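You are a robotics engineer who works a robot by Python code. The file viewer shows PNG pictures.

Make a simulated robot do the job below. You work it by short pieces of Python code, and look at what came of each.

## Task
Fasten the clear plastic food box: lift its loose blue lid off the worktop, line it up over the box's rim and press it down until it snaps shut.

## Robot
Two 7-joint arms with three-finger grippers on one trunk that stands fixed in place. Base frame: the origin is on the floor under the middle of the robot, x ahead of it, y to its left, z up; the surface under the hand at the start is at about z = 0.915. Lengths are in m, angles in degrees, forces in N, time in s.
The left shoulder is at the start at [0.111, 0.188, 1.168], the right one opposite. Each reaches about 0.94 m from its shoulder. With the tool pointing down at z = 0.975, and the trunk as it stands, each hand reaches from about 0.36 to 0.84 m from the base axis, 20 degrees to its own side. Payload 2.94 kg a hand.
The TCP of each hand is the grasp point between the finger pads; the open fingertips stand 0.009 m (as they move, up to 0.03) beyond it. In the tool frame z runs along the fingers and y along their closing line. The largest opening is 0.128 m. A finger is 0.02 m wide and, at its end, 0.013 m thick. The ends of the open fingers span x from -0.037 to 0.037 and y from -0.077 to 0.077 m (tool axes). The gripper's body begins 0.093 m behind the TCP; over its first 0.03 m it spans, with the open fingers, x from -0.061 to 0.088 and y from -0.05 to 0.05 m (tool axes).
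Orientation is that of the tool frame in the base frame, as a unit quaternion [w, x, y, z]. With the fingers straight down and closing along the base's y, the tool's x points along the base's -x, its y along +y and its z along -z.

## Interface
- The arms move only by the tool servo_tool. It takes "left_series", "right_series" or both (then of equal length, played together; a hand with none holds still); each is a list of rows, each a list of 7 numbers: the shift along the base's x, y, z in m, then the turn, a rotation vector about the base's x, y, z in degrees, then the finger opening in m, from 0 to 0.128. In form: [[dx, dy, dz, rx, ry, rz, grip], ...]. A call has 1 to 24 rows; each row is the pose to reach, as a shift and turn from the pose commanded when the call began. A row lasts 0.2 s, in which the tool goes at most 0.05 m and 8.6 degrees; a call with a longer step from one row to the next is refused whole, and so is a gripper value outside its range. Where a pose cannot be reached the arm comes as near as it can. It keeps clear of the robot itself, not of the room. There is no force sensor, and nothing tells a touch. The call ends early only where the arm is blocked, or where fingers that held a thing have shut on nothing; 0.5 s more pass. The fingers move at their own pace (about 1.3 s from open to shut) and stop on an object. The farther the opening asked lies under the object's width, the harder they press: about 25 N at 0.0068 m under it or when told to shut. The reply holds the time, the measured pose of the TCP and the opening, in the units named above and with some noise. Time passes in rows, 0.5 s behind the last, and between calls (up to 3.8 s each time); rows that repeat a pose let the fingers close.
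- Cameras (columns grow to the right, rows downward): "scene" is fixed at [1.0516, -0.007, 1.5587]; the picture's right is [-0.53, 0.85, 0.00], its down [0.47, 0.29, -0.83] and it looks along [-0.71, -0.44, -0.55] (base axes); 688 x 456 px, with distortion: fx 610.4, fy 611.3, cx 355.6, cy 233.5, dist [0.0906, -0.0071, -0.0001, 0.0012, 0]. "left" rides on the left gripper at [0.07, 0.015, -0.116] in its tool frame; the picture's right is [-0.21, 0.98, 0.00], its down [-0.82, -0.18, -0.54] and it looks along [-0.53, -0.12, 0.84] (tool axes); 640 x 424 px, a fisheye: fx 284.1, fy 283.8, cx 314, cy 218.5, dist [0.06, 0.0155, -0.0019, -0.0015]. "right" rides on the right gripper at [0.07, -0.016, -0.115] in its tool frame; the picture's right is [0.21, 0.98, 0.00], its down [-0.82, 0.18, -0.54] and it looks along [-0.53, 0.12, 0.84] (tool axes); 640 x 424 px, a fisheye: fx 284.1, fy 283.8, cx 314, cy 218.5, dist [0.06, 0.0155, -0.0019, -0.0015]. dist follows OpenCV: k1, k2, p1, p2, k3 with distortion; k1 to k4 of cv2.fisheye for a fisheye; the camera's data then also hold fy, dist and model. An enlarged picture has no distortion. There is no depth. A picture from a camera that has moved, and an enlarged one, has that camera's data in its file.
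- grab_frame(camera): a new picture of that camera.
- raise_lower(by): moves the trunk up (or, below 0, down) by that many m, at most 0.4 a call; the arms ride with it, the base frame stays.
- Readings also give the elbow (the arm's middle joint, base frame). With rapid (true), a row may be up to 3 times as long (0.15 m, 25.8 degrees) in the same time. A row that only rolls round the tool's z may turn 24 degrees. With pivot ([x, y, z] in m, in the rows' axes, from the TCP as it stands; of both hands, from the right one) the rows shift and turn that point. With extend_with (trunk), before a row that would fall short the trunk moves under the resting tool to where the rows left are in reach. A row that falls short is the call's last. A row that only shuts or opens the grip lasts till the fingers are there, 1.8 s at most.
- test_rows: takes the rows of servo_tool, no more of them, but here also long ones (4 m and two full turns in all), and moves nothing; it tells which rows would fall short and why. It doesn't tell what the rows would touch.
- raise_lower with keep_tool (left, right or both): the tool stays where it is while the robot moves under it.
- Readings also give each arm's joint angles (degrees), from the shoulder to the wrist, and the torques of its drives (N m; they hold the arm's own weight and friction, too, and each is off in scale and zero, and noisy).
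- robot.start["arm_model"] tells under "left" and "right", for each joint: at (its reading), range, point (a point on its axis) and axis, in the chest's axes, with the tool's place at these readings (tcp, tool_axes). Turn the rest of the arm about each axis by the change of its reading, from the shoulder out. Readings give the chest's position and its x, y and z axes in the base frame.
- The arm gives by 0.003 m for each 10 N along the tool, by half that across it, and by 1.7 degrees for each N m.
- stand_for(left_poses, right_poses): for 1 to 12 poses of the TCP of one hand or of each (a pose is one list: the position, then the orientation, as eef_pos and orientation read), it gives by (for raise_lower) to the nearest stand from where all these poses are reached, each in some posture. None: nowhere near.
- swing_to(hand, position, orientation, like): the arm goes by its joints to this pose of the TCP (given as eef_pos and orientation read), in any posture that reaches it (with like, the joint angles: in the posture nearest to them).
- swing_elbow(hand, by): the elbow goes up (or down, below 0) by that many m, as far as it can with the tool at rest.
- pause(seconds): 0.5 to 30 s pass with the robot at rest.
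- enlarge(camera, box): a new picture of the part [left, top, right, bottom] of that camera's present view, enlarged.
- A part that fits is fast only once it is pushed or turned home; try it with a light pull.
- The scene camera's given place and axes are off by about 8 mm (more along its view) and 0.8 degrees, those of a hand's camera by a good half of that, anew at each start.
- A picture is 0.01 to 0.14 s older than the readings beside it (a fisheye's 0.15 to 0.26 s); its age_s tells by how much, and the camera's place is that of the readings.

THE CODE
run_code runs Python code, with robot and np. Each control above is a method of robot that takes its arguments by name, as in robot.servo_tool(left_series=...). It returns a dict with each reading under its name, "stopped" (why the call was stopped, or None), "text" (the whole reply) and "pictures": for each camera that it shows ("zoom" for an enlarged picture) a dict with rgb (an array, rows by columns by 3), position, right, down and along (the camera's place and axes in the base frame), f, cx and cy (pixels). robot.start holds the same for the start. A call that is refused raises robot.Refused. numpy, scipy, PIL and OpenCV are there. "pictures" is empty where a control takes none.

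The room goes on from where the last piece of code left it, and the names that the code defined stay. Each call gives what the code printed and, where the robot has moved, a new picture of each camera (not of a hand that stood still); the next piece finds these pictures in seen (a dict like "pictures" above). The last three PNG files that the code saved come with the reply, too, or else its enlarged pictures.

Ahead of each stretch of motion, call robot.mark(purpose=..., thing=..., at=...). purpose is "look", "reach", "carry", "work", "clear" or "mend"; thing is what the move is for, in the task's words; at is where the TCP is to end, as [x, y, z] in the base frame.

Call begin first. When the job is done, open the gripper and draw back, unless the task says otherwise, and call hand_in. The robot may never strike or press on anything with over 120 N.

Request:
begin()

```text
The code runs in /workdir/runs/start0.
time_s: 0.0
left_eef_pos: [0.5518, -0.0611, 1.157]
left_orientation: [0.0, -0.001, 1.0, 0.0]
left_grip_width: 0.1282
left_joint angles: [127.9, 39.4, -53.6, 86.4, -80.0, 115.0, -100.4]
left_joint torques: [18.77, 6.39, 8.58, -1.75, 0.02, 0.08, -0.15]
left_elbow: [0.4669, 0.2318, 1.2493]
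right_eef_pos: [0.3528, -0.4785, 1.2304]
right_orientation: [0.001, -0.001, 1.0, 0.0]
right_grip_width: 0.1278
right_joint angles: [72.8, 146.3, -35.4, 101.0, 135.1, -98.1, -1.4]
right_joint torques: [3.95, 14.21, 6.67, -7.58, 0.01, -0.03, 0.04]
right_elbow: [0.0256, -0.4486, 1.3992]
trunk travel left (down, up): [-0.366, 0.181]
chest position: [0.0615, -0.0, 1.1581]
chest axes: [[0.856, 0.0002, -0.517], [-0.0002, 1.0, 0.0], [0.517, 0.0001, 0.856]]
at 0 s; pictures: scene, right, left
```

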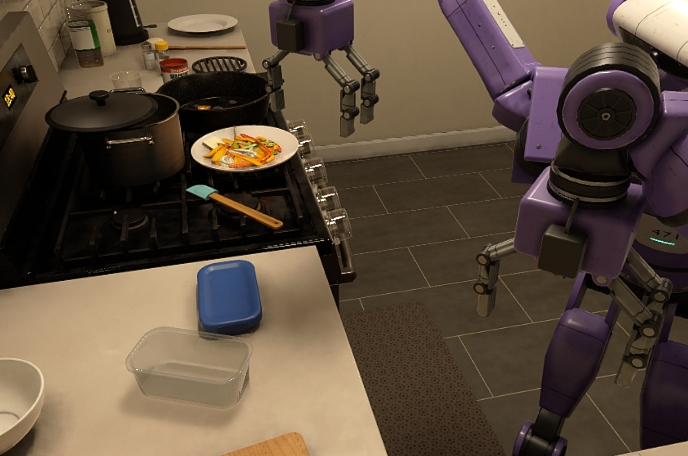

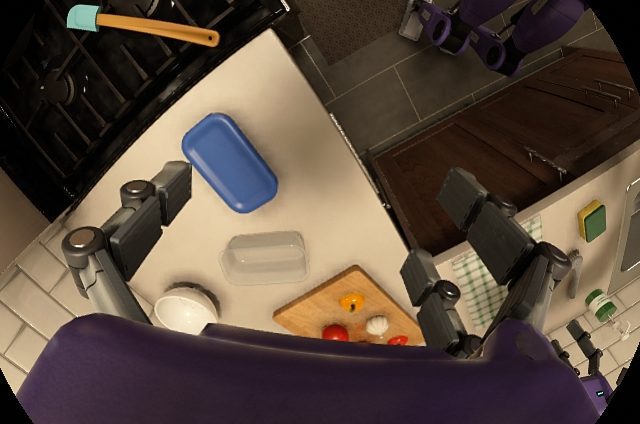

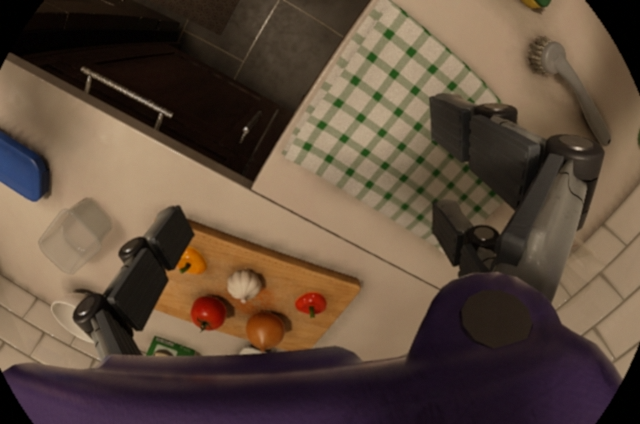

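```python
import json, pprint
s=robot.start
for k,v in s.items():
    if k not in('pictures',): print(k, v)
for c,p in s['pictures'].items():
    print(c,{k:(v if k!='rgb' else v.shape) for k,v in p.items()})
z1=robot.enlarge(camera='scene',box=[110,240,290,420])
z2=robot.enlarge(camera='right',box=[160,100,340,300])
for z in (z1,z2):
    print(z['text'])
    print({k:(v if k!='rgb' else v.shape) for k,v in z['pictures']['zoom'].items()})
```

```text
stopped None
text time_s: 0.0
left_eef_pos: [0.5518, -0.0611, 1.157]
left_orientation: [0.0, -0.001, 1.0, 0.0]
left_grip_width: 0.1282
left_joint angles: [127.9, 39.4, -53.6, 86.4, -80.0, 115.0, -100.4]
left_joint torques: [18.77, 6.39, 8.58, -1.75, 0.02, 0.08, -0.15]
left_elbow: [0.4669, 0.2318, 1.2493]
right_eef_pos: [0.3528, -0.4785, 1.2304]
right_orientation: [0.001, -0.001, 1.0, 0.0]
right_grip_width: 0.1278
right_joint angles: [72.8, 146.3, -35.4, 101.0, 135.1, -98.1, -1.4]
right_joint torques: [3.95, 14.21, 6.67, -7.58, 0.01, -0.03, 0.04]
right_elbow: [0.0256, -0.4486, 1.3992]
trunk travel left (down, up): [-0.366, 0.181]
chest position: [0.0615, -0.0, 1.1581]
chest axes: [[0.856, 0.0002, -0.517], [-0.0002, 1.0, 0.0], [0.517, 0.0001, 0.856]]
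time_s 0.0
left_eef_pos [0.5518, -0.0611, 1.157]
left_orientation [0.0, -0.001, 1.0, 0.0]
left_grip_width 0.1282
left_joint angles [127.9, 39.4, -53.6, 86.4, -80.0, 115.0, -100.4]
left_joint torques [18.77, 6.39, 8.58, -1.75, 0.02, 0.08, -0.15]
left_elbow [0.4669, 0.2318, 1.2493]
right_eef_pos [0.3528, -0.4785, 1.2304]
right_orientation [0.001, -0.001, 1.0, 0.0]
right_grip_width 0.1278
right_joint angles [72.8, 146.3, -35.4, 101.0, 135.1, -98.1, -1.4]
right_joint torques [3.95, 14.21, 6.67, -7.58, 0.01, -0.03, 0.04]
right_elbow [0.0256, -0.4486, 1.3992]
trunk travel left (down, up) [-0.366, 0.181]
chest position [0.0615, -0.0, 1.1581]
chest axes [[0.856, 0.0002, -0.517], [-0.0002, 1.0, 0.0], [0.517, 0.0001, 0.856]]
arm_model {'left': {'at': [127.91, 39.43, -53.56, 86.41, -80.01, 115.02, -100.38], 'range': [[-66.0, 170.0], [-23.0, 147.0], [-147.0, 147.0], [2.0, 144.0], [-164.0, 164.0], [-115.0, 115.0], [-172.0, 172.0]], 'point': [[0.02, 0.1256, 0.0], [0.037, 0.1883, 0.0333], [0.1168, 0.2094, 0.1048], [0.2989, 0.2304, 0.2845], [0.3135, 0.1424, 0.3521], [0.2955, -0.0612, 0.4542], [0.3239, -0.0612, 0.4071]], 'axis': [[0.0, -0.9553, -0.2955], [-0.6145, -0.2332, 0.7537], [-0.7302, -0.1936, -0.6552], [0.6717, -0.3784, -0.6369], [0.0787, 0.8913, -0.4466], [0.8419, 0.1805, 0.5085], [-0.517, 0.0001, 0.856]], 'slides': [False, False, False, False, False, False, False], 'tcp': [0.4186, -0.0612, 0.2504], 'tool_axes': [[-0.856, -0.0002, -0.517], [-0.0002, 1.0, -0.0002], [0.517, -0.0001, -0.856]]}, 'right': {'at': [72.81, 146.26, -35.41, 100.96, 135.06, -98.15, -1.37], 'range': [[-66.0, 170.0], [-23.0, 147.0], [-147.0, 147.0], [2.0, 144.0], [-164.0, 164.0], [-115.0, 115.0], [-172.0, 172.0]], 'point': [[0.02, -0.1256, 0.0], [0.0406, -0.1941, 0.0145], [-0.0251, -0.2691, 0.059], [-0.1576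, -0.449, 0.1854], [-0.089, -0.4737, 0.2704], [0.0876, -0.4793, 0.4153], [0.1161, -0.4793, 0.3683]], 'axis': [[0.0, -0.9553, 0.2955], [-0.2955, -0.2823, -0.9127], [-0.6021, -0.6867, 0.4073], [-0.4333, 0.7096, 0.5557], [0.7728, -0.0246, 0.6341], [-0.0208, -0.9997, -0.0135], [0.5184, 0.0008, -0.8552]], 'slides': [False, False, False, False, False, False, False], 'tcp': [0.2109, -0.4791, 0.2118], 'tool_axes': [[-0.8552, 0.0008, -0.5183], [0.0003, 1.0, 0.0011], [0.5184, 0.0008, -0.8552]]}}
scene {'position': array([ 1.0516, -0.007 ,  1.5587]), 'right': array([-0.5252,  0.851 ,  0.    ]), 'down': array([ 0.472 ,  0.2913, -0.8321]), 'along': array([-0.7081, -0.437 , -0.5547]), 'f': 610.4, 'cx': 355.6, 'cy': 233.5, 'fy': 611.3, 'dist': array([ 0.0906, -0.0071, -0.0001,  0.0012,  0.    ]), 'model': 'radial', 'age_s': 0.046, 'rgb': (456, 688, 3)}
right {'position': array([ 0.2788, -0.4942,  1.3445]), 'right': array([-2.159e-01,  9.764e-01,  2.000e-04]), 'down': array([0.8202, 0.1812, 0.5425]), 'along': array([ 0.5297,  0.1174, -0.84  ]), 'f': 284.1, 'cx': 314.0, 'cy': 218.5, 'fy': 283.8, 'dist': array([ 0.06  ,  0.0155, -0.0019, -0.0015]), 'model': 'fisheye', 'age_s': 0.206, 'rgb': (424, 640, 3)}
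left {'position': array([ 0.4798, -0.0461,  1.2721]), 'right': array([ 2.149e-01,  9.767e-01, -8.000e-04]), 'down': array([ 0.822 , -0.1804,  0.54  ]), 'along': array([ 0.5273, -0.1167, -0.8417]), 'f': 284.1, 'cx': 314.0, 'cy': 218.5, 'fy': 283.8, 'dist': array([ 0.06  ,  0.0155, -0.0019, -0.0015]), 'model': 'fisheye', 'age_s': 0.161, 'rgb': (424, 640, 3)}
2.54 times; it has an f, cx and cy of its own
{'position': array([ 1.0516, -0.007 ,  1.5587]), 'right': array([-0.5252,  0.851 ,  0.    ]), 'down': array([ 0.472 ,  0.2913, -0.8321]), 'along': array([-0.7081, -0.437 , -0.5547]), 'f': 1549.5, 'cx': 734.3, 'cy': -16.4, 'age_s': 0.046, 'rgb': (452, 688, 3)}
2.82 times; it has an f, cx and cy of its own
{'position': array([ 0.2788, -0.4942,  1.3445]), 'right': array([-2.159e-01,  9.764e-01,  2.000e-04]), 'down': array([0.8202, 0.1812, 0.5425]), 'along': array([ 0.5297,  0.1174, -0.84  ]), 'f': 802.1, 'cx': 530.2, 'cy': 383.2, 'age_s': 0.206, 'rgb': (640, 640, 3)}
at 0 s; pictures: 002_zoom.png, 003_zoom.png
```

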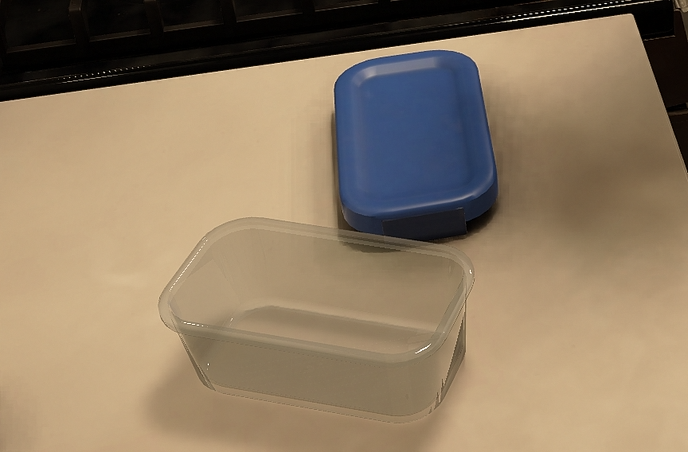

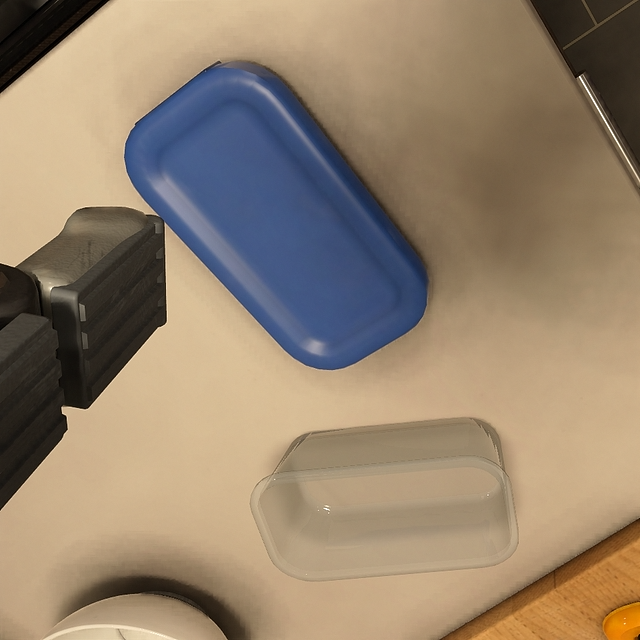

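```python
from PIL import Image, ImageDraw
import cv2
def zoom(cam,box):
    z=robot.enlarge(camera=cam,box=box); print(z['text']); return z['pictures']['zoom']
SL=zoom('scene',[170,255,290,340])
SB=zoom('scene',[118,320,260,414])
RL=zoom('right',[172,105,288,220])
RB=zoom('right',[210,205,320,310])
LB=zoom('left',[20,180,130,290])
for n,p in dict(SL=SL,SB=SB,RL=RL).items(): Image.fromarray(p['rgb']).save(n+'.png')
```

```text
5.34 times; it has an f, cx and cy of its own
4.84 times; it has an f, cx and cy of its own
4.78 times; it has an f, cx and cy of its own
5.45 times; it has an f, cx and cy of its own
2.95 times; it has an f, cx and cy of its own
at 0 s; pictures: SL.png, SB.png, RL.png
```

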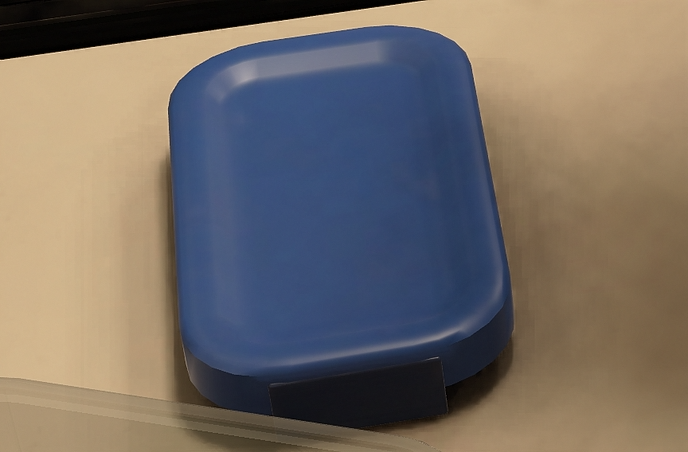

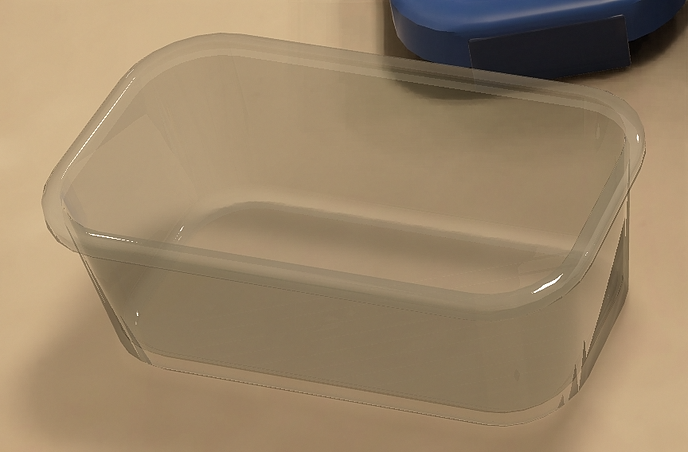

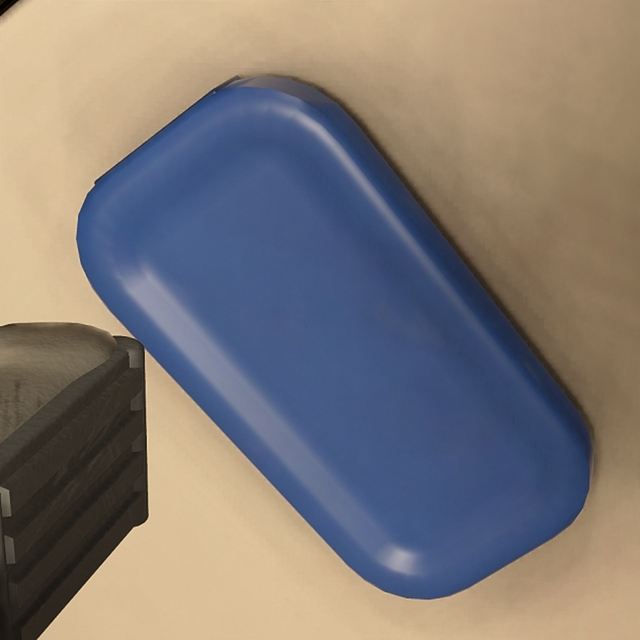

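```python
for n,p in dict(RB=RB,LB=LB).items(): Image.fromarray(p['rgb']).save(n+'.png')
for p in (SL,SB,RL,RB,LB): print({k:(v if k!='rgb' else v.shape) for k,v in p.items()})
```

```text
{'position': array([ 1.0516, -0.007 ,  1.5587]), 'right': array([-0.5252,  0.851 ,  0.    ]), 'down': array([ 0.472 ,  0.2913, -0.8321]), 'along': array([-0.7081, -0.437 , -0.5547]), 'f': 3259.8, 'cx': 1010.6, 'cy': -114.0, 'age_s': 0.046, 'rgb': (452, 688, 3)}
{'position': array([ 1.0516, -0.007 ,  1.5587]), 'right': array([-0.5252,  0.851 ,  0.    ]), 'down': array([ 0.472 ,  0.2913, -0.8321]), 'along': array([-0.7081, -0.437 , -0.5547]), 'f': 2956.0, 'cx': 1141.2, 'cy': -412.6, 'age_s': 0.046, 'rgb': (452, 688, 3)}
{'position': array([ 0.2788, -0.4942,  1.3445]), 'right': array([-2.159e-01,  9.764e-01,  2.000e-04]), 'down': array([0.8202, 0.1812, 0.5425]), 'along': array([ 0.5297,  0.1174, -0.84  ]), 'f': 1359.1, 'cx': 764.3, 'cy': 621.6, 'age_s': 0.206, 'rgb': (640, 640, 3)}
{'position': array([ 0.2788, -0.4942,  1.3445]), 'right': array([-2.159e-01,  9.764e-01,  2.000e-04]), 'down': array([0.8202, 0.1812, 0.5425]), 'along': array([ 0.5297,  0.1174, -0.84  ]), 'f': 1548.7, 'cx': 605.9, 'cy': 91.5, 'age_s': 0.206, 'rgb': (640, 640, 3)}
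{'position': array([ 0.4798, -0.0461,  1.2721]), 'right': array([ 2.149e-01,  9.767e-01, -8.000e-04]), 'down': array([ 0.822 , -0.1804,  0.54  ]), 'along': array([ 0.5273, -0.1167, -0.8417]), 'f': 839.2, 'cx': 1253.6, 'cy': 248.0, 'age_s': 0.161, 'rgb': (640, 640, 3)}
at 0 s; pictures: RB.png, LB.png
```

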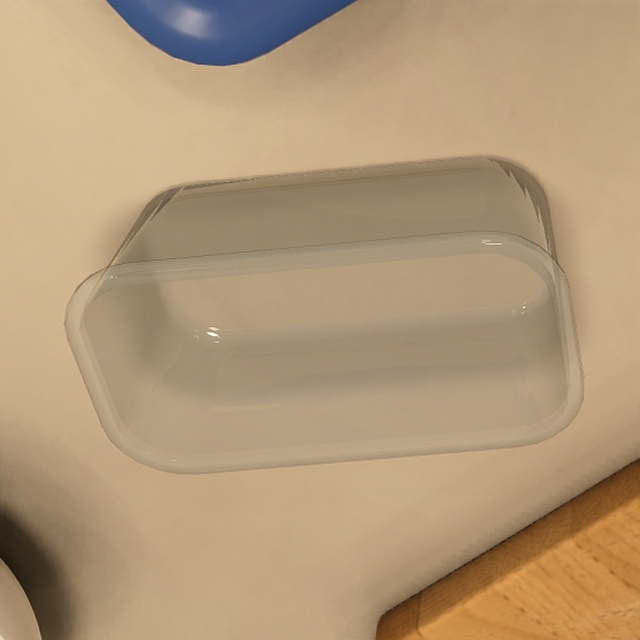

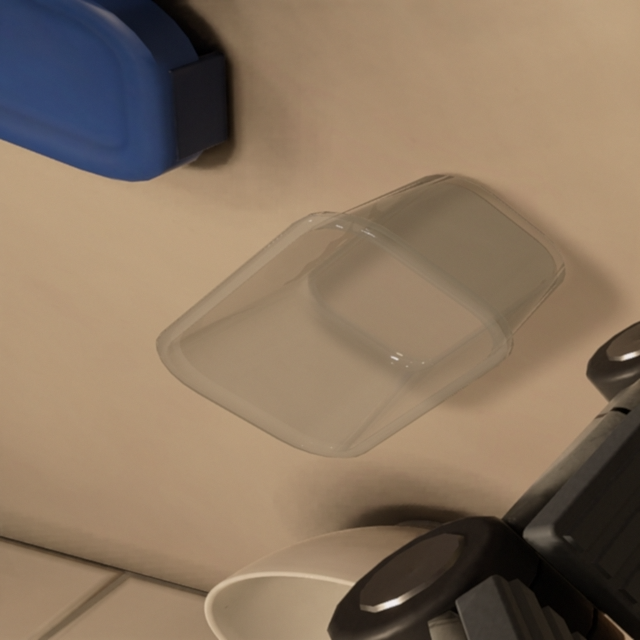

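```python
from scipy.optimize import least_squares
from scipy.spatial.transform import Rotation as Rot
def ray(p,uv):
    uv=np.atleast_2d(np.array(uv,float))
    if 'model' in p:
        K=np.array([[p['f'],0,p['cx']],[0,p['fy'],p['cy']],[0,0,1]])
        if p['model']=='fisheye': n=cv2.fisheye.undistortPoints(uv[:,None],K,np.array(p['dist']))[:,0]
        else: n=cv2.undistortPoints(uv[:,None],K,np.array(p['dist']))[:,0]
    else: n=(uv-[p['cx'],p['cy']])/p['f']
    d=n[:,:1]*p['right']+n[:,1:]*p['down']+p['along']
    return d/np.linalg.norm(d,axis=1,keepdims=True)
def onz(p,uv,z):
    d=ray(p,uv); t=(z-p['position'][2])/d[:,2]
    return p['position']+d*t[:,None]
def proj(p,X):
    X=np.atleast_2d(X)-p['position']
    c=np.stack([X@p['right'],X@p['down'],X@p['along']],1)
    if 'model' in p:
        K=np.array([[p['f'],0,p['cx']],[0,p['fy'],p['cy']],[0,0,1]])
        if p['model']=='fisheye': return cv2.fisheye.projectPoints(c[:,None],np.zeros(3),np.zeros(3),K,np.array(p['dist']))[0][:,0]
        return cv2.projectPoints(c[:,None],np.zeros(3),np.zeros(3),K,np.array(p['dist']))[0][:,0]
    return c[:,:2]/c[:,2:]*p['f']+[p['cx'],p['cy']]
def sdf(P,cx,cy,a,L,W,r):
    c,s_=np.cos(a),np.sin(a)
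    d=P[:,:2]-[cx,cy]
    q=np.abs(np.stack([d@[c,s_],d@[-s_,c]],1))-[L/2-r,W/2-r]
    return np.linalg.norm(np.maximum(q,0),axis=1)+np.minimum(q.max(1),0)-r
def rr(cx,cy,a,L,W,r,z,n=10,m=0):
    pts=[]
    for i,(sx,sy) in enumerate([(1,1),(-1,1),(-1,-1),(1,-1)]):
        for t in np.linspace(0,np.pi/2,n)+i*np.pi/2:
            pts.append([sx*(L/2-r)+r*np.cos(t),sy*(W/2-r)+r*np.sin(t)])
    pts=np.array(pts)
    if m:
        o=[]
        for i in range(4):
            o+=list(pts[i*n:(i+1)*n]); A=pts[(i+1)*n-1];B=pts[((i+1)*n)%(4*n)]
            o+=[A+(B-A)*t for t in np.linspace(0,1,m+2)[1:-1]]
        pts=np.array(o)
    c,s_=np.cos(a),np.sin(a)
    P=pts@np.array([[c,s_],[-s_,c]])+[cx,cy]
    return np.c_[P,np.full(len(P),z)]
pSB=[(42,200),(50,175),(90,120),(135,65),(170,44),(220,33),(300,43),(400,57),(500,73),(590,87),(625,102),(645,135),(641,165),(610,225),(580,280),(550,303),(500,320),(400,307),(300,291),(200,274),(80,253),(50,230)]
pRB=[(65,320),(72,295),(85,278),(120,264),(200,256),(300,246),(400,236),(490,231),(530,240),(560,265),(572,305),(583,385),(575,418),(545,441),(450,451),(300,465),(190,474),(140,463),(108,435),(85,378)]
pLB=[(157,345),(165,328),(230,273),(295,220),(320,211),(350,214),(390,231),(480,300),(505,330),(512,352),(495,367),(430,411),(360,455),(335,457),(300,449),(240,417),(180,381)]
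for name,p,pts in (('S',SB,pSB),('R',RB,pRB),('L',LB,pLB)):
    for z in (0.965,0.975,0.985):
        P=onz(p,pts,z)
        r=least_squares(lambda x:sdf(P,*x),[*P[:,:2].mean(0),1.9,0.15,0.08,0.018])
        print(name,z,np.round(r.x,4),np.degrees(r.x[2]).round(1),(r.fun.std()*1000).round(2))
# lid silhouettes
def lidmask(p):
    im=p['rgb'].astype(int)
    m=((im[...,2]-im[...,0])>8).astype(np.uint8)
    m=cv2.morphologyEx(m,cv2.MORPH_OPEN,np.ones((3,3)))
    cs,_=cv2.findContours(m,cv2.RETR_EXTERNAL,cv2.CHAIN_APPROX_NONE)
    return max(cs,key=cv2.contourArea)[:,0]
pSL=[(168,105),(180,79),(215,54),(260,41),(380,26),(420,27),(452,40),(470,65),(485,150),(503,250),(510,290),(500,315),(470,339),(440,350),(270,377),(230,374),(200,362),(183,340),(175,230)]
pRL=[(77,225),(85,200),(100,182),(160,133),(220,92),(250,86),(280,90),(315,104),(82,270),(105,305),(160,372),(260,478),(360,578),(390,594),(430,599),(465,589),(560,535),(582,512),(590,475)]
for name,p,pts in (('S',SL,pSL),('R',RL,lidmask(RL)[::10])):
    for z in (0.925,0.935,0.945):
        P=onz(p,pts,z)
        r=least_squares(lambda x:sdf(P,*x),[*P[:,:2].mean(0),0.8,0.15,0.08,0.018])
        print(name,z,np.round(r.x,4),np.degrees(r.x[2]).round(1),(r.fun.std()*1000).round(2))
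```

```text
S 0.965 [ 0.6595 -0.5098  1.912   0.1596  0.0902  0.027 ] 109.5 0.21
S 0.975 [ 0.6661 -0.5014  1.912   0.1569  0.0887  0.0266] 109.5 0.21
S 0.985 [ 0.6727 -0.4929  1.912   0.1542  0.0872  0.0261] 109.5 0.21
R 0.965 [ 0.6398 -0.5073  1.9094  0.164   0.0942  0.0265] 109.4 0.43
R 0.975 [ 0.6303 -0.507   1.9094  0.1597  0.0917  0.0258] 109.4 0.42
R 0.985 [ 0.6208 -0.5066  1.9094  0.1553  0.0892  0.0251] 109.4 0.41
L 0.965 [ 0.6334 -0.5239  1.8971  0.172   0.0938  0.0287] 108.7 0.56
L 0.975 [ 0.6284 -0.5083  1.8971  0.1664  0.0907  0.0278] 108.7 0.55
L 0.985 [ 0.6234 -0.4928  1.8971  0.1608  0.0877  0.0268] 108.7 0.53
S 0.925 [ 0.4951 -0.5954  0.7973  0.165   0.0954  0.028 ] 45.7 0.32
S 0.935 [ 0.5038 -0.5861  0.7973  0.1624  0.0939  0.0276] 45.7 0.31
S 0.945 [ 0.5126 -0.5768  0.7973  0.1598  0.0924  0.0272] 45.7 0.31
R 0.925 [ 0.4751 -0.5895  0.782   0.1733  0.1051  0.0342] 44.8 0.75
R 0.935 [ 0.4704 -0.5872  0.782   0.1691  0.1026  0.0334] 44.8 0.73
R 0.945 [ 0.4657 -0.585   0.782   0.165   0.1001  0.0326] 44.8 0.71
at 0 s; pictures: none, as the robot has not moved
```

```python
def Rq(q): return Rot.from_quat([q[1],q[2],q[3],q[0]]).as_matrix()
def tool(r,h='right'): return np.array(r[h+'_eef_pos']),Rq(r[h+'_orientation'])
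F1=zoom('right',[125,145,215,235])
F2=zoom('right',[425,155,515,245])
F3=zoom('right',[385,235,475,325])
t0,R0=tool(s)
tips=np.array([[x,y,0.009] for x,y in [(-.01,-.064),(.01,-.064),(-.01,-.077),(.01,-.077),(.017,.064),(.037,.064),(.017,.077),(.037,.077),(-.017,.064),(-.037,.064),(-.017,.077),(-.037,.077)]])
def draw(p,name,pts=[],lines=[]):
    im=Image.fromarray(p['rgb']).copy(); d=ImageDraw.Draw(im)
    for X in pts:
        for u,v in proj(p,X): d.ellipse([u-2,v-2,u+2,v+2],fill='red')
    for X,c in lines:
        q=proj(p,X); d.line([tuple(a) for a in q]+[tuple(q[0])],fill=c)
    im.save(name)
for n,p in dict(F1=F1,F2=F2,F3=F3).items():
    q=dict(p); q['rgb']=(255*(p['rgb']/255.)**0.6).astype(np.uint8)
    draw(q,n+'.png',[t0+tips@R0.T]); print(np.round(proj(p,t0+tips@R0.T)).tolist())
```

```text
5.48 times; it has an f, cx and cy of its own
5.32 times; it has an f, cx and cy of its own
5.73 times; it has an f, cx and cy of its own
[[486.0, 431.0], [480.0, 231.0], [338.0, 405.0], [319.0, 200.0], [1915.0, 440.0], [2022.0, 242.0], [2044.0, 466.0], [2160.0, 272.0], [1765.0, 718.0], [1691.0, 854.0], [1881.0, 738.0], [1801.0, 872.0]]
[[-1310.0, 368.0], [-1317.0, 174.0], [-1454.0, 342.0], [-1472.0, 144.0], [76.0, 377.0], [180.0, 184.0], [201.0, 402.0], [314.0, 213.0], [-70.0, 646.0], [-141.0, 778.0], [43.0, 666.0], [-35.0, 795.0]]
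[[-1162.0, -152.0], [-1169.0, -361.0], [-1317.0, -179.0], [-1337.0, -393.0], [331.0, -142.0], [443.0, -349.0], [466.0, -115.0], [588.0, -318.0], [174.0, 148.0], [97.0, 290.0], [296.0, 169.0], [212.0, 309.0]]
at 0 s; pictures: F1.png, F2.png, F3.png
```

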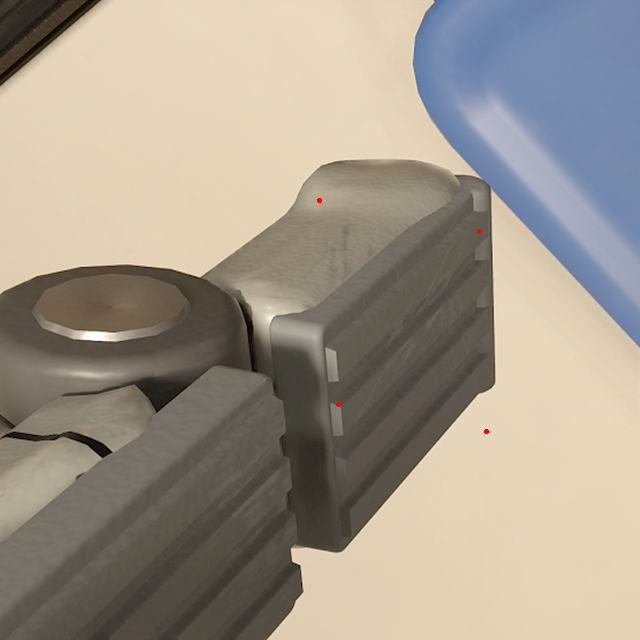

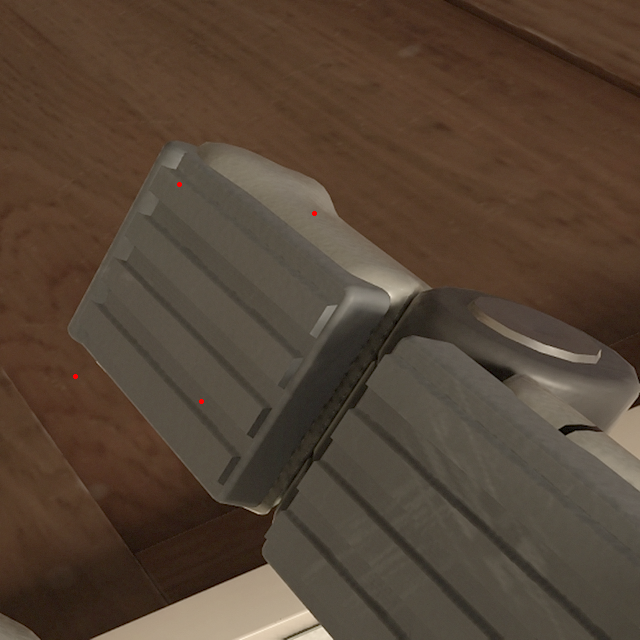

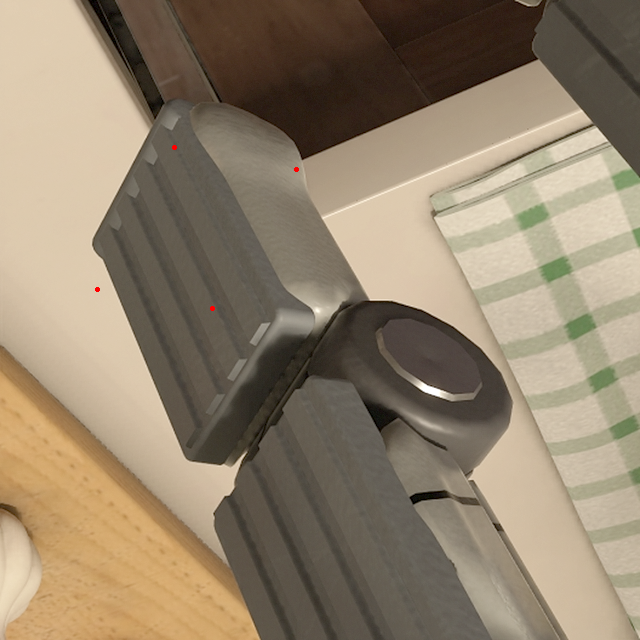

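```python
tl0,Rl0=tool(s,'left')
G1=zoom('left',[130,185,220,275])
G2=zoom('left',[410,75,500,165])
G3=zoom('left',[410,180,500,270])
def bright(p,g=0.6):
    q=dict(p); q['rgb']=(255*(p['rgb']/255.)**g).astype(np.uint8); return q
tin=tips[[0,1,4,5,8,9]]
for n,p in dict(G1=G1,G2=G2,G3=G3).items():
    draw(bright(p),n+'.png',[tl0+tin@Rl0.T]); print(np.round(proj(p,tl0+tin@Rl0.T)).tolist())
```

```text
5.65 times; it has an f, cx and cy of its own
4.99 times; it has an f, cx and cy of its own
5.64 times; it has an f, cx and cy of its own
[[580.0, 395.0], [489.0, 226.0], [1939.0, -142.0], [1947.0, -402.0], [1928.0, 214.0], [1923.0, 385.0]]
[[-1036.0, 1033.0], [-1117.0, 883.0], [164.0, 558.0], [171.0, 328.0], [154.0, 872.0], [149.0, 1023.0]]
[[-1166.0, 428.0], [-1257.0, 259.0], [190.0, -109.0], [198.0, -368.0], [179.0, 246.0], [174.0, 417.0]]
at 0 s; pictures: G1.png, G2.png, G3.png
```

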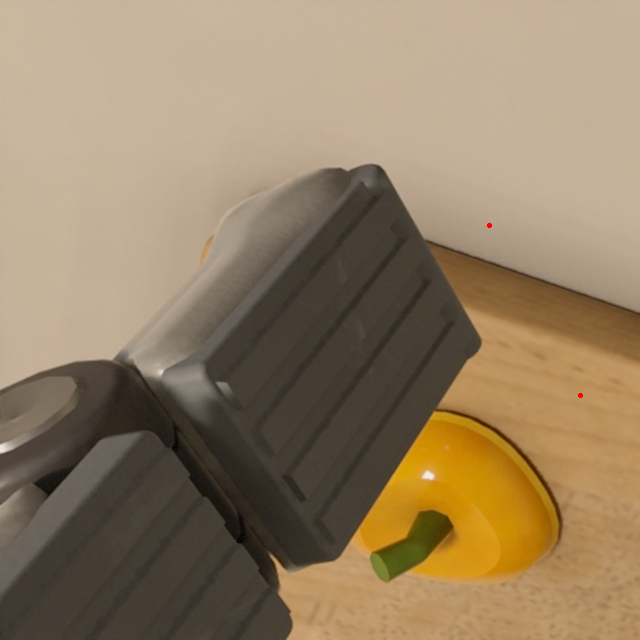

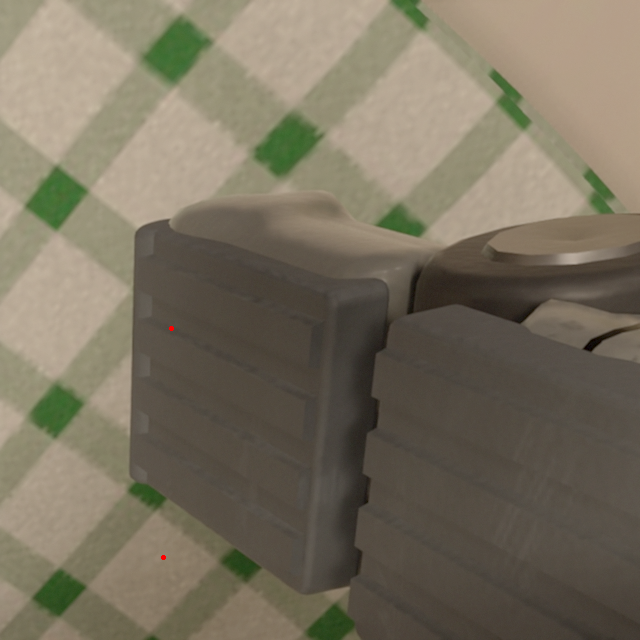

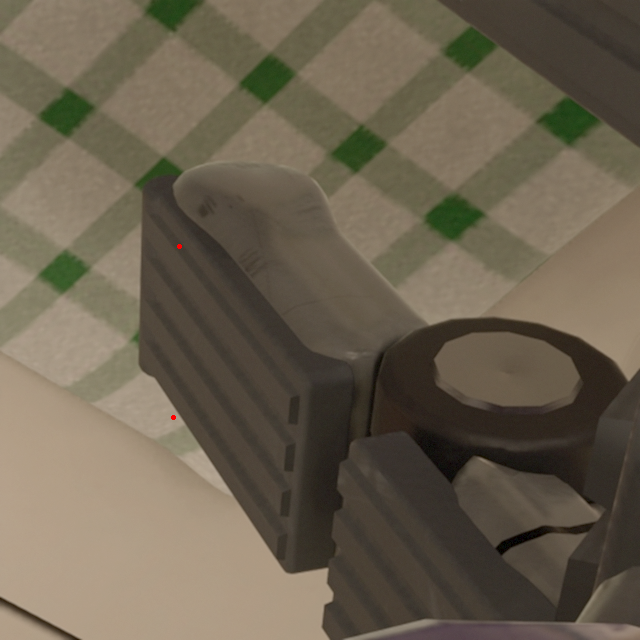

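```python
H1=zoom('scene',[255,60,390,150])
H2=zoom('scene',[440,255,550,330])
H3=zoom('scene',[580,320,688,395])
draw(bright(H1),'H1.png',[t0+tin@R0.T]); print(np.round(proj(H1,t0+tin@R0.T)).tolist())
for n,p in dict(H2=H2,H3=H3).items():
    draw(bright(p),n+'.png',[tl0+tin@Rl0.T]); print(np.round(proj(p,tl0+tin@Rl0.T)).tolist())
```

```text
5.09 times; it has an f, cx and cy of its own
6.06 times; it has an f, cx and cy of its own
6.08 times; it has an f, cx and cy of its own
[[190.0, 190.0], [230.0, 169.0], [615.0, 248.0], [650.0, 225.0], [553.0, 289.0], [515.0, 314.0]]
[[432.0, 321.0], [472.0, 257.0], [1262.0, 502.0], [1285.0, 430.0], [1220.0, 634.0], [1194.0, 717.0]]
[[-380.0, -59.0], [-340.0, -124.0], [454.0, 122.0], [477.0, 49.0], [412.0, 255.0], [386.0, 338.0]]
at 0 s; pictures: H1.png, H2.png, H3.png
```

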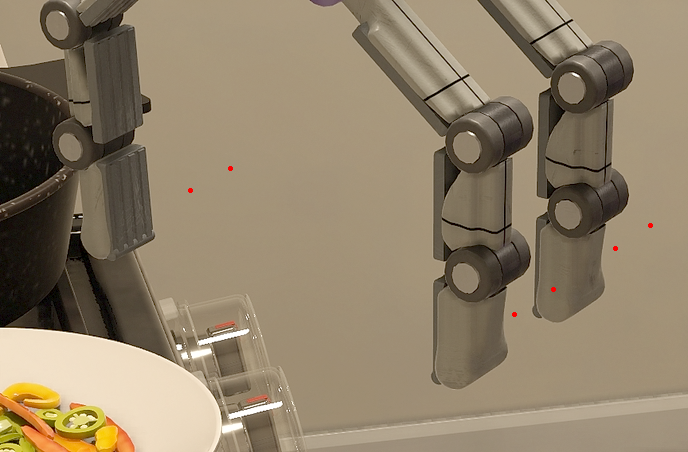

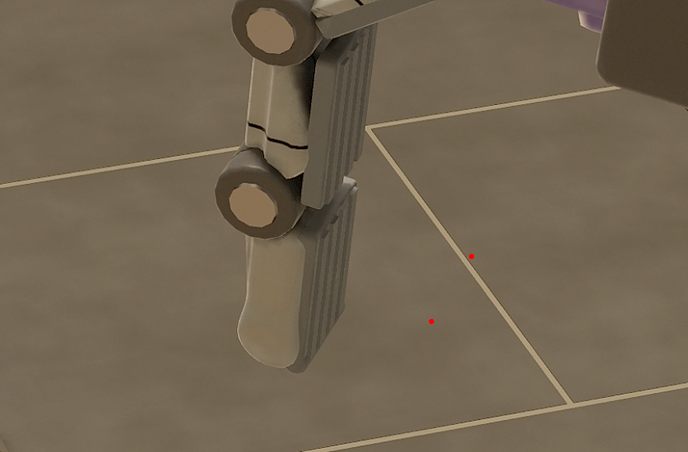

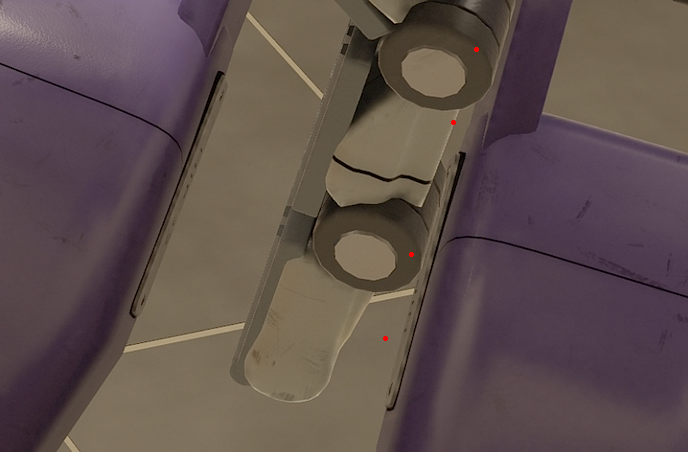

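```python
# views: each has picture, camera name, tool rotation (for hand cams)
def corr(p,c6,Rt=np.eye(3)):
    q=dict(p); dR=Rot.from_rotvec(Rt@np.radians(c6[3:])).as_matrix()
    q['position']=p['position']+Rt@np.array(c6[:3])
    for k in ('right','down','along'): q[k]=dR@p[k]
    return q
I3=np.eye(3)
fo=[('R',F1,R0,t0,R0,[0,1],[(496,390),(491,177)]),('R',F2,R0,t0,R0,[2,3],[(66,333),(168,139)]),('R',F3,R0,t0,R0,[4,5],[(167,101),(91,245)]),
('L',G1,Rl0,tl0,Rl0,[0,1],[(482,346),(381,163)]),('L',G2,Rl0,tl0,Rl0,[2,3],[(129,478),(135,226)]),('L',G3,Rl0,tl0,Rl0,[4,5],[(143,182),(139,371)]),
('S',H1,I3,t0,R0,[0,1,5,2],[(113,262),(155,238),(430,383),(532,317)]),('S',H2,I3,tl0,Rl0,[0,1],[(302,375),(345,308)]),('S',H3,I3,tl0,Rl0,[5],[(229,381)])]
bo=[('S',SB,I3,pSB),('R',RB,R0,pRB),('L',LB,Rl0,pLB)]
def res(x,show=False):
    C=dict(S=x[0:6],R=x[6:12],L=x[12:18]); b=x[18:25]; o=[]
    for c,p,Rc,t,R,idx,uv in fo:
        X=t+tin[idx]@R.T; q=corr(p,C[c],Rc)
        e=(proj(q,X)-uv)/p['f']*np.linalg.norm(X-q['position'],axis=1)[:,None]
        if show: print(c,np.round(e*1000,1).tolist())
        o+=list(e.ravel()/0.0005)
    for c,p,Rc,uv in bo:
        e=sdf(onz(corr(p,C[c],Rc),uv,b[6]),*b[:6]); o+=list(e/0.0005)
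        if show: print(c,'box',e.std()*1000,e.mean()*1000)
    o+=list(C['S']/([.008]*3+[.8]*3))+list(C['R']/([.0045]*3+[.45]*3))+list(C['L']/([.0045]*3+[.45]*3))
    return np.array(o)
r=least_squares(res,np.r_[np.zeros(18),0.63,-0.507,1.91,0.16,0.09,0.026,0.975],x_scale='jac')
res(r.x,True); np.set_printoptions(suppress=True,precision=4,linewidth=160)
sd=np.sqrt(np.diag(np.linalg.inv(r.jac.T@r.jac)))
print(r.x[:18].reshape(3,6)); print(r.x[18:],sd[18:],np.degrees(r.x[20]))
C=dict(S=r.x[0:6],R=r.x[6:12],L=r.x[12:18]); box=r.x[18:]
for name,p,pts in (('S',corr(SL,C['S']),pSL),('R',corr(RL,C['R'],R0),pRL)):
    for z in (0.925,0.935,0.945):
        P=onz(p,pts,z)
        r_=least_squares(lambda x:sdf(P,*x),[*P[:,:2].mean(0),0.8,0.16,0.09,0.028])
        print(name,z,np.round(r_.x,4),np.degrees(r_.x[2]).round(1),(r_.fun.std()*1000).round(2))
def tri(views):
    A=np.zeros((3,3));b=np.zeros(3)
    for p,uv in views:
        d=ray(p,uv)[0];M=np.eye(3)-np.outer(d,d);A+=M;b+=M@p['position']
    X=np.linalg.solve(A,b)
    return X,[round(1000*np.linalg.norm(np.cross(X-p['position'],ray(p,uv)[0])),2) for p,uv in views]
cSL=corr(SL,C['S']);cLB=corr(LB,C['L'],Rl0)
print('tab top',tri([(cSL,(440,358)),(cLB,(172,70))]))
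print('tab bottom',tri([(cSL,(447,413)),(cLB,(226,54))]))
print('tab top2',tri([(cSL,(270,385)),(cLB,(177,160))]))
W1=zoom('scene',[280,225,360,280]); W2=zoom('right',[240,5,310,70])
draw(W1,'W1.png');draw(W2,'W2.png')
LL=zoom('left',[0,125,70,210]); draw(bright(LL),'LL.png')
```

```text
R [[0.0, -0.4], [0.0, 0.7]]
R [[-0.1, -0.2], [-0.2, -0.2]]
R [[0.0, 0.0], [0.1, 0.1]]
L [[0.5, 0.1], [0.4, 0.1]]
L [[-0.2, -0.1], [-0.4, -0.0]]
L [[0.0, 0.2], [0.2, -0.4]]
S [[0.4, -1.0], [-0.3, -0.1], [0.5, -0.3], [-0.3, -0.2]]
S [[0.4, 0.3], [-0.2, 1.0]]
S [[-0.5, -0.5]]
S box 0.40411472042616625 0.18801506990082364
R box 0.42779528252020704 -0.06564910062854985
L box 0.837671342621926 -0.16607938127978567
[[ 0.0058  0.0116  0.0111 -0.1358  0.8866 -1.0079]
 [-0.0038 -0.0004 -0.0047 -0.2869  0.5773 -0.0943]
 [-0.0101  0.0037  0.0021 -0.2161  0.4624 -0.0644]]
[ 0.6371 -0.505   1.8987  0.1635  0.0927  0.0273  0.9688] [0.0006 0.001  0.0025 0.0005 0.0002 0.0005 0.0008] 108.7850326894814
S 0.925 [ 0.4611 -0.5952  0.7772  0.1735  0.0987  0.0293] 44.5 0.26
S 0.935 [ 0.4704 -0.5859  0.7772  0.1708  0.0971  0.0288] 44.5 0.26
S 0.945 [ 0.4796 -0.5766  0.7772  0.1681  0.0956  0.0284] 44.5 0.26
R 0.925 [ 0.4777 -0.5889  0.7875  0.1743  0.1031  0.0327] 45.1 0.42
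R 0.935 [ 0.4731 -0.5867  0.7875  0.1702  0.1007  0.0319] 45.1 0.41
R 0.945 [ 0.4685 -0.5845  0.7875  0.1661  0.0982  0.0312] 45.1 0.4
tab top (array([ 0.5145, -0.5078,  0.9341]), [np.float64(0.52), np.float64(0.52)])
tab bottom (array([ 0.515 , -0.5071,  0.9133]), [np.float64(0.52), np.float64(0.52)])
tab top2 (array([ 0.5493, -0.5422,  0.9342]), [np.float64(0.43), np.float64(0.43)])
8.25 times; it has an f, cx and cy of its own
6.57 times; it has an f, cx and cy of its own
3.43 times; it has an f, cx and cy of its own
at 0 s; pictures: W1.png, W2.png, LL.png
```

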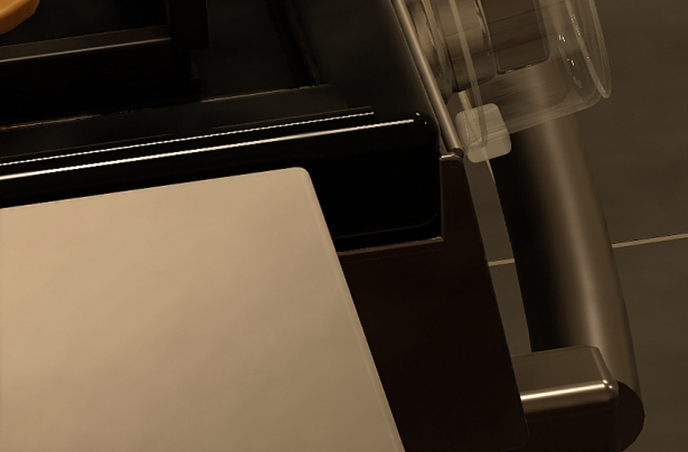

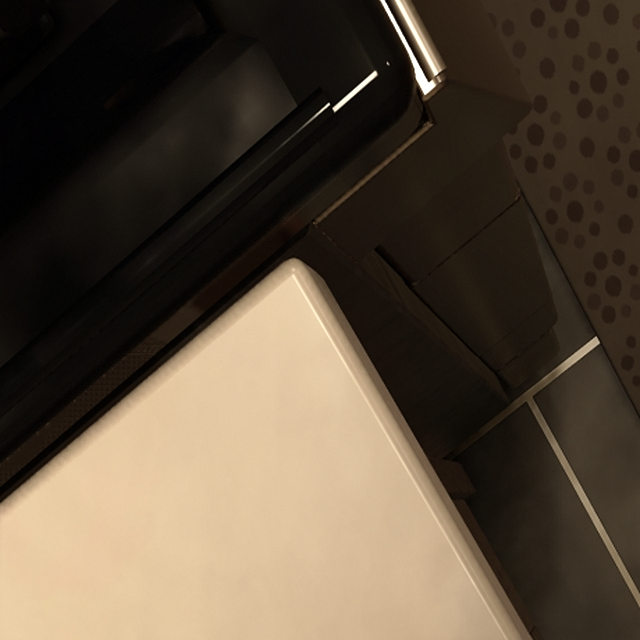

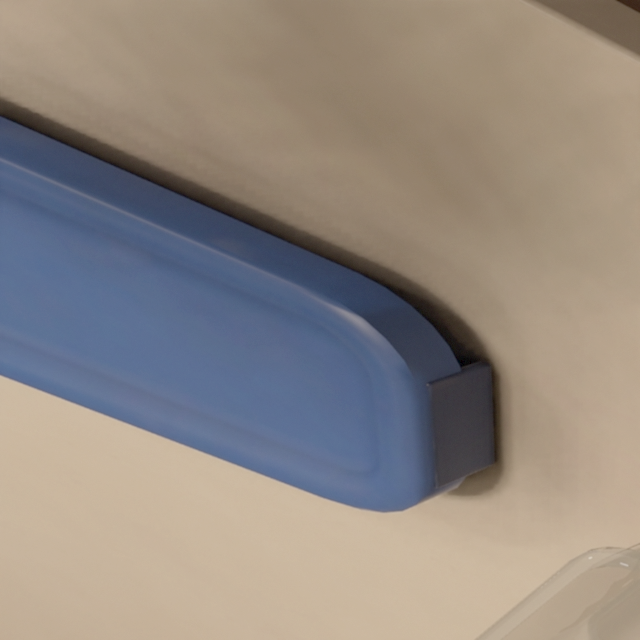

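```python
print('corner',tri([(corr(W1,C['S']),(303,168)),(corr(W2,C['R'],R0),(294,263))]))
def row(p,yaw,g): return [*(np.array(p)-t0),0,0,yaw,g]
T=[row([.472,-.5862,1.02],45,.118),row([.472,-.5862,.942],45,.118),row([.472,-.5862,1.02],45,.09),row([.637,-.505,1.02],108.8,.09),row([.637,-.505,.96],108.8,.09),row([.637,-.505,1.1],108.8,.09)]
print(robot.test_rows(right_series=T)['text'])
```

```text
corner (array([ 0.2562, -0.5591,  0.9112]), [np.float64(1.9), np.float64(1.9)])
every row is in reach
at 0 s; pictures: scene
```

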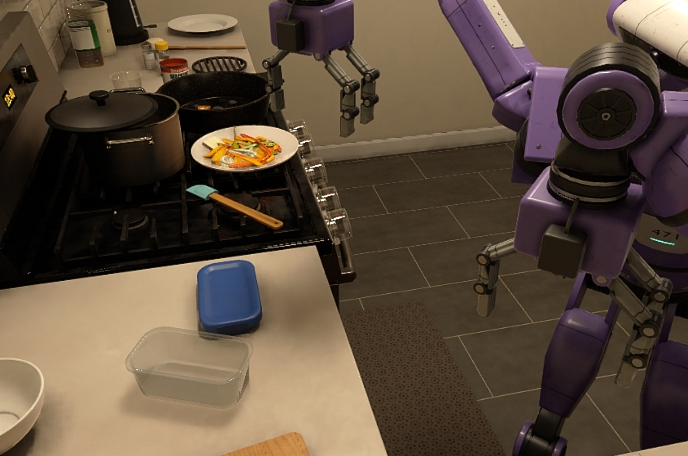

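```python
def ease(n): return (1-np.cos(np.pi*np.arange(1,n+1)/n))/2
def show(r):
    t,R=tool(r); e=Rot.from_matrix(R@np.diag([-1,1,-1])).as_euler('zyx',degrees=True)
    print('t',r['time_s'],'stopped',r['stopped'],'pos',t,'yaw,ry,rx',e.round(2),'grip',r['right_grip_width']); print(r['right_joint angles'],r['right_joint torques'],r['chest position'],r['left_eef_pos'])
goal=np.array([.472,-.5862,1.0]); d=goal-t0
n=10; e=ease(n); exy=np.r_[ease(n-1),1]
rows=[[d[0]*a,d[1]*a,d[2]*b,0,0,44.9*a,0.128-0.012*a] for a,b in zip(exy,e)]
robot.mark(purpose='reach',thing='blue lid',at=[.472,-.5862,.942])
r1=robot.servo_tool(right_series=rows); show(r1)
cmd=goal.copy()
```

```text
t 2.4 stopped None pos [ 0.4716 -0.5869  1.0014] yaw,ry,rx [44.67 -0.06  0.15] grip 0.1167
[74.8, 118.1, -56.4, 88.4, 113.4, -80.0, -49.4] [8.91, 20.54, 9.07, -5.11, -0.07, -0.03, 0.1] [0.0616, -0.0, 1.158] [0.5519, -0.0611, 1.157]
at 2 s; pictures: scene, right
```

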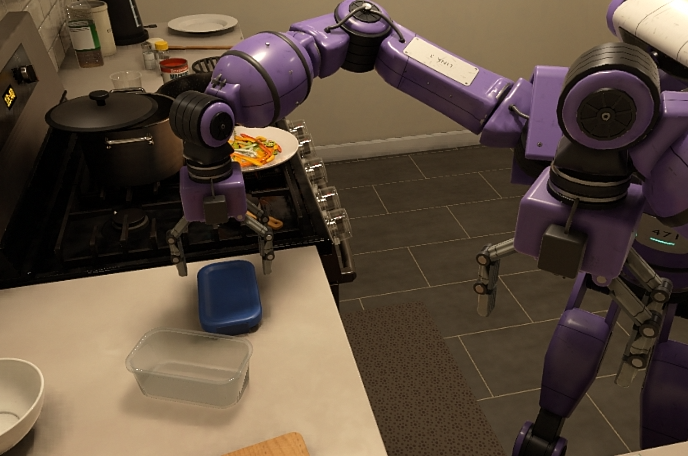

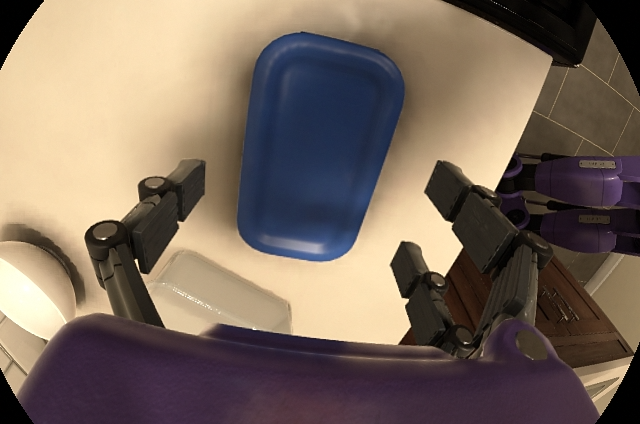

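```python
g=robot.grab_frame(camera='right'); print(g.keys()); P1=g['pictures']['right']
print(P1['position'],seen['right']['position'])
# tool pose from a hand picture's camera data
pr=s['pictures']['right']; Mc=R0.T@np.stack([pr['right'],pr['down'],pr['along']],1); tc=R0.T@(pr['position']-t0)
def toolof(p):
    R=np.stack([p['right'],p['down'],p['along']],1)@np.linalg.inv(Mc); R=Rot.from_matrix(R).as_matrix(); return p['position']-R@tc,R
t1,R1=toolof(P1); print(t1,Rot.from_matrix(R1@np.diag([-1,1,-1])).as_euler('zyx',degrees=True))
c1=corr(P1,C['R'],R1); m1=lidmask(P1)[::8]
for z in (0.930,0.934,0.938):
    P=onz(c1,m1,z); r_=least_squares(lambda x:sdf(P,*x),[.47,-.586,0.8,0.16,0.09,0.028]); print(z,r_.x,np.degrees(r_.x[2]),r_.fun.std())
A1=zoom('right',[140,140,230,230]);A2=zoom('right',[375,150,505,280]);A3=zoom('scene',[150,220,300,340])
tin1=np.array([[x,y*0.1167/2,0.016] for x,y in [(-.01,-1),(.01,-1),(.017,1),(.037,1),(-.017,1),(-.037,1)]])
X=t1+tin1@R1.T
draw(bright(corr(A1,C['R'],R1)),'A1.png',[X]);draw(bright(corr(A2,C['R'],R1)),'A2.png',[X]);draw(bright(corr(A3,C['S'])),'A3.png',[X])
for p in (corr(A1,C['R'],R1),corr(A2,C['R'],R1),corr(A3,C['S'])): print(proj(p,X).round().tolist())
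```

```text
dict_keys(['stopped', 'text', 'taken', 'pictures'])
[ 0.4319 -0.6479  1.1166] [ 0.4319 -0.6479  1.1166]
[ 0.4738 -0.5846  1.0027] [44.7084 -0.1869  0.1761]
0.93 [ 0.4767 -0.5817  0.784   0.1744  0.0994  0.0299] 44.9223550575649 0.0002913230194443821
0.934 [ 0.4758 -0.583   0.784   0.1708  0.0973  0.0293] 44.922355091739135 0.00028523242958776646
0.938 [ 0.4749 -0.5843  0.784   0.1671  0.0952  0.0287] 44.922355112051285 0.00027914183973116194
5.70 times; it has an f, cx and cy of its own
4.00 times; it has an f, cx and cy of its own
3.78 times; it has an f, cx and cy of its own
[[488.0, 394.0], [490.0, 192.0], [1777.0, 378.0], [1874.0, 175.0], [1638.0, 665.0], [1570.0, 808.0]]
[[-699.0, 235.0], [-698.0, 93.0], [206.0, 224.0], [274.0, 81.0], [109.0, 425.0], [60.0, 526.0]]
[[199.0, 208.0], [198.0, 181.0], [471.0, 135.0], [466.0, 111.0], [480.0, 179.0], [485.0, 206.0]]
at 2 s; pictures: A1.png, A2.png, A3.png
```

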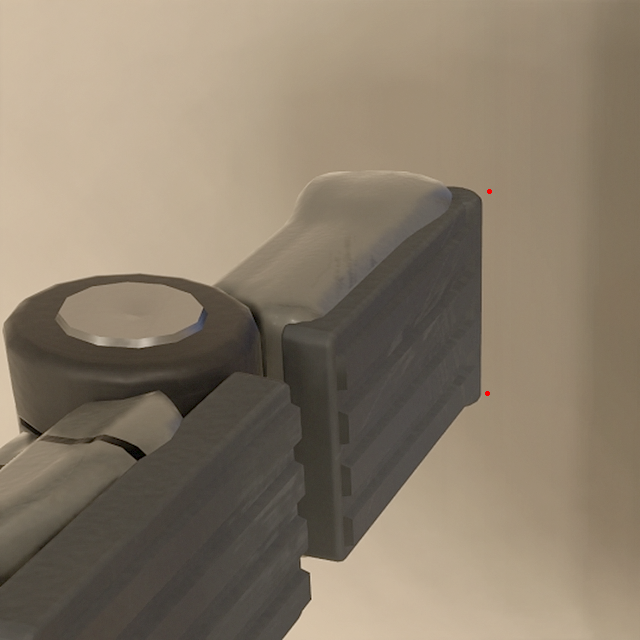

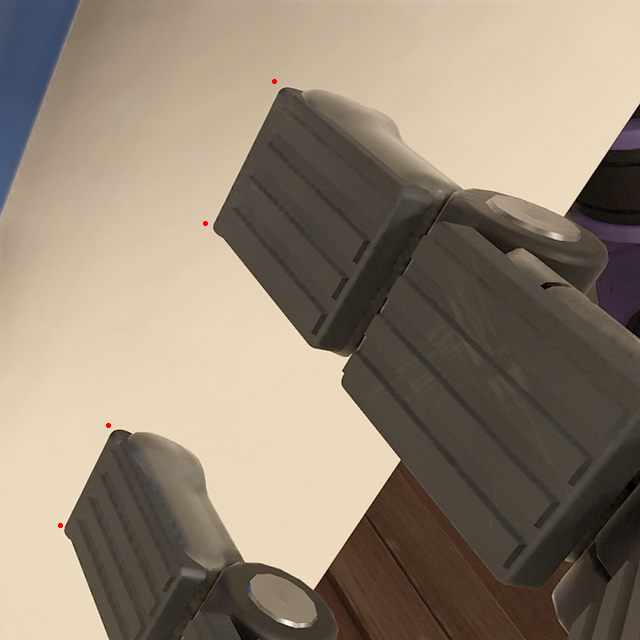

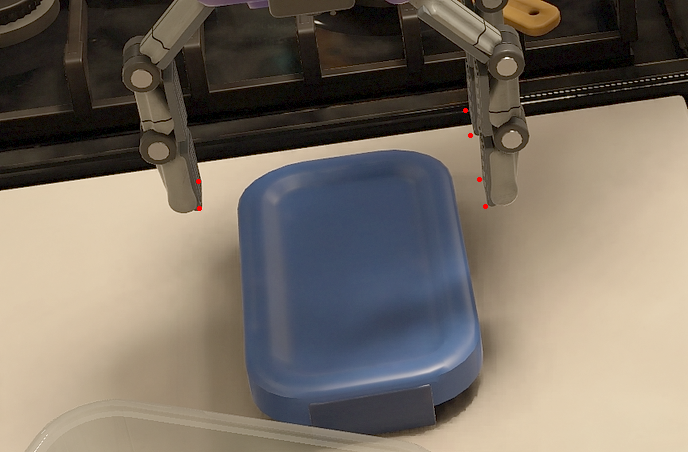

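```python
def tipfit(x):
    X=t1+np.c_[tin1[:,:2],np.full(6,x[0])]@R1.T
    return np.r_[(proj(corr(A1,C['R'],R1),X[:2])-[(480,402),(482,194)]).ravel(),(proj(corr(A2,C['R'],R1),X[2:])-[(213,230),(281,87),(112,429),(64,531)]).ravel()]
print('tip',least_squares(tipfit,[0.015]).x)
d=np.array([0.0018,0.0015,-0.062])
rows=[[*(d*a),0,0,0.2*a,0.116-0.004*a] for a in ease(5)]
rows+=[[*d,0,0,0.2,0.087]]
robot.mark(purpose='reach',thing='blue lid',at=list(cmd+d))
r2=robot.servo_tool(right_series=rows); show(r2); cmd=cmd+d
B1=zoom('scene',[150,240,300,350]); draw(bright(B1),'B1.png')
B2=zoom('left',[0,110,80,210]); draw(bright(B2),'B2.png')
```

```text
tip [0.0144]
t 4.7 stopped None pos [ 0.4741 -0.5848  0.9377] yaw,ry,rx [45.18 -0.21  0.09] grip 0.0972
[71.0, 115.7, -60.3, 90.2, 112.5, -71.4, -49.0] [9.6, 21.09, 8.25, -4.23, 0.01, -0.08, 0.08] [0.0616, -0.0, 1.158] [0.5518, -0.0611, 1.1571]
4.13 times; it has an f, cx and cy of its own
3.00 times; it has an f, cx and cy of its own
at 5 s; pictures: scene, right, B1.png, B2.png
```

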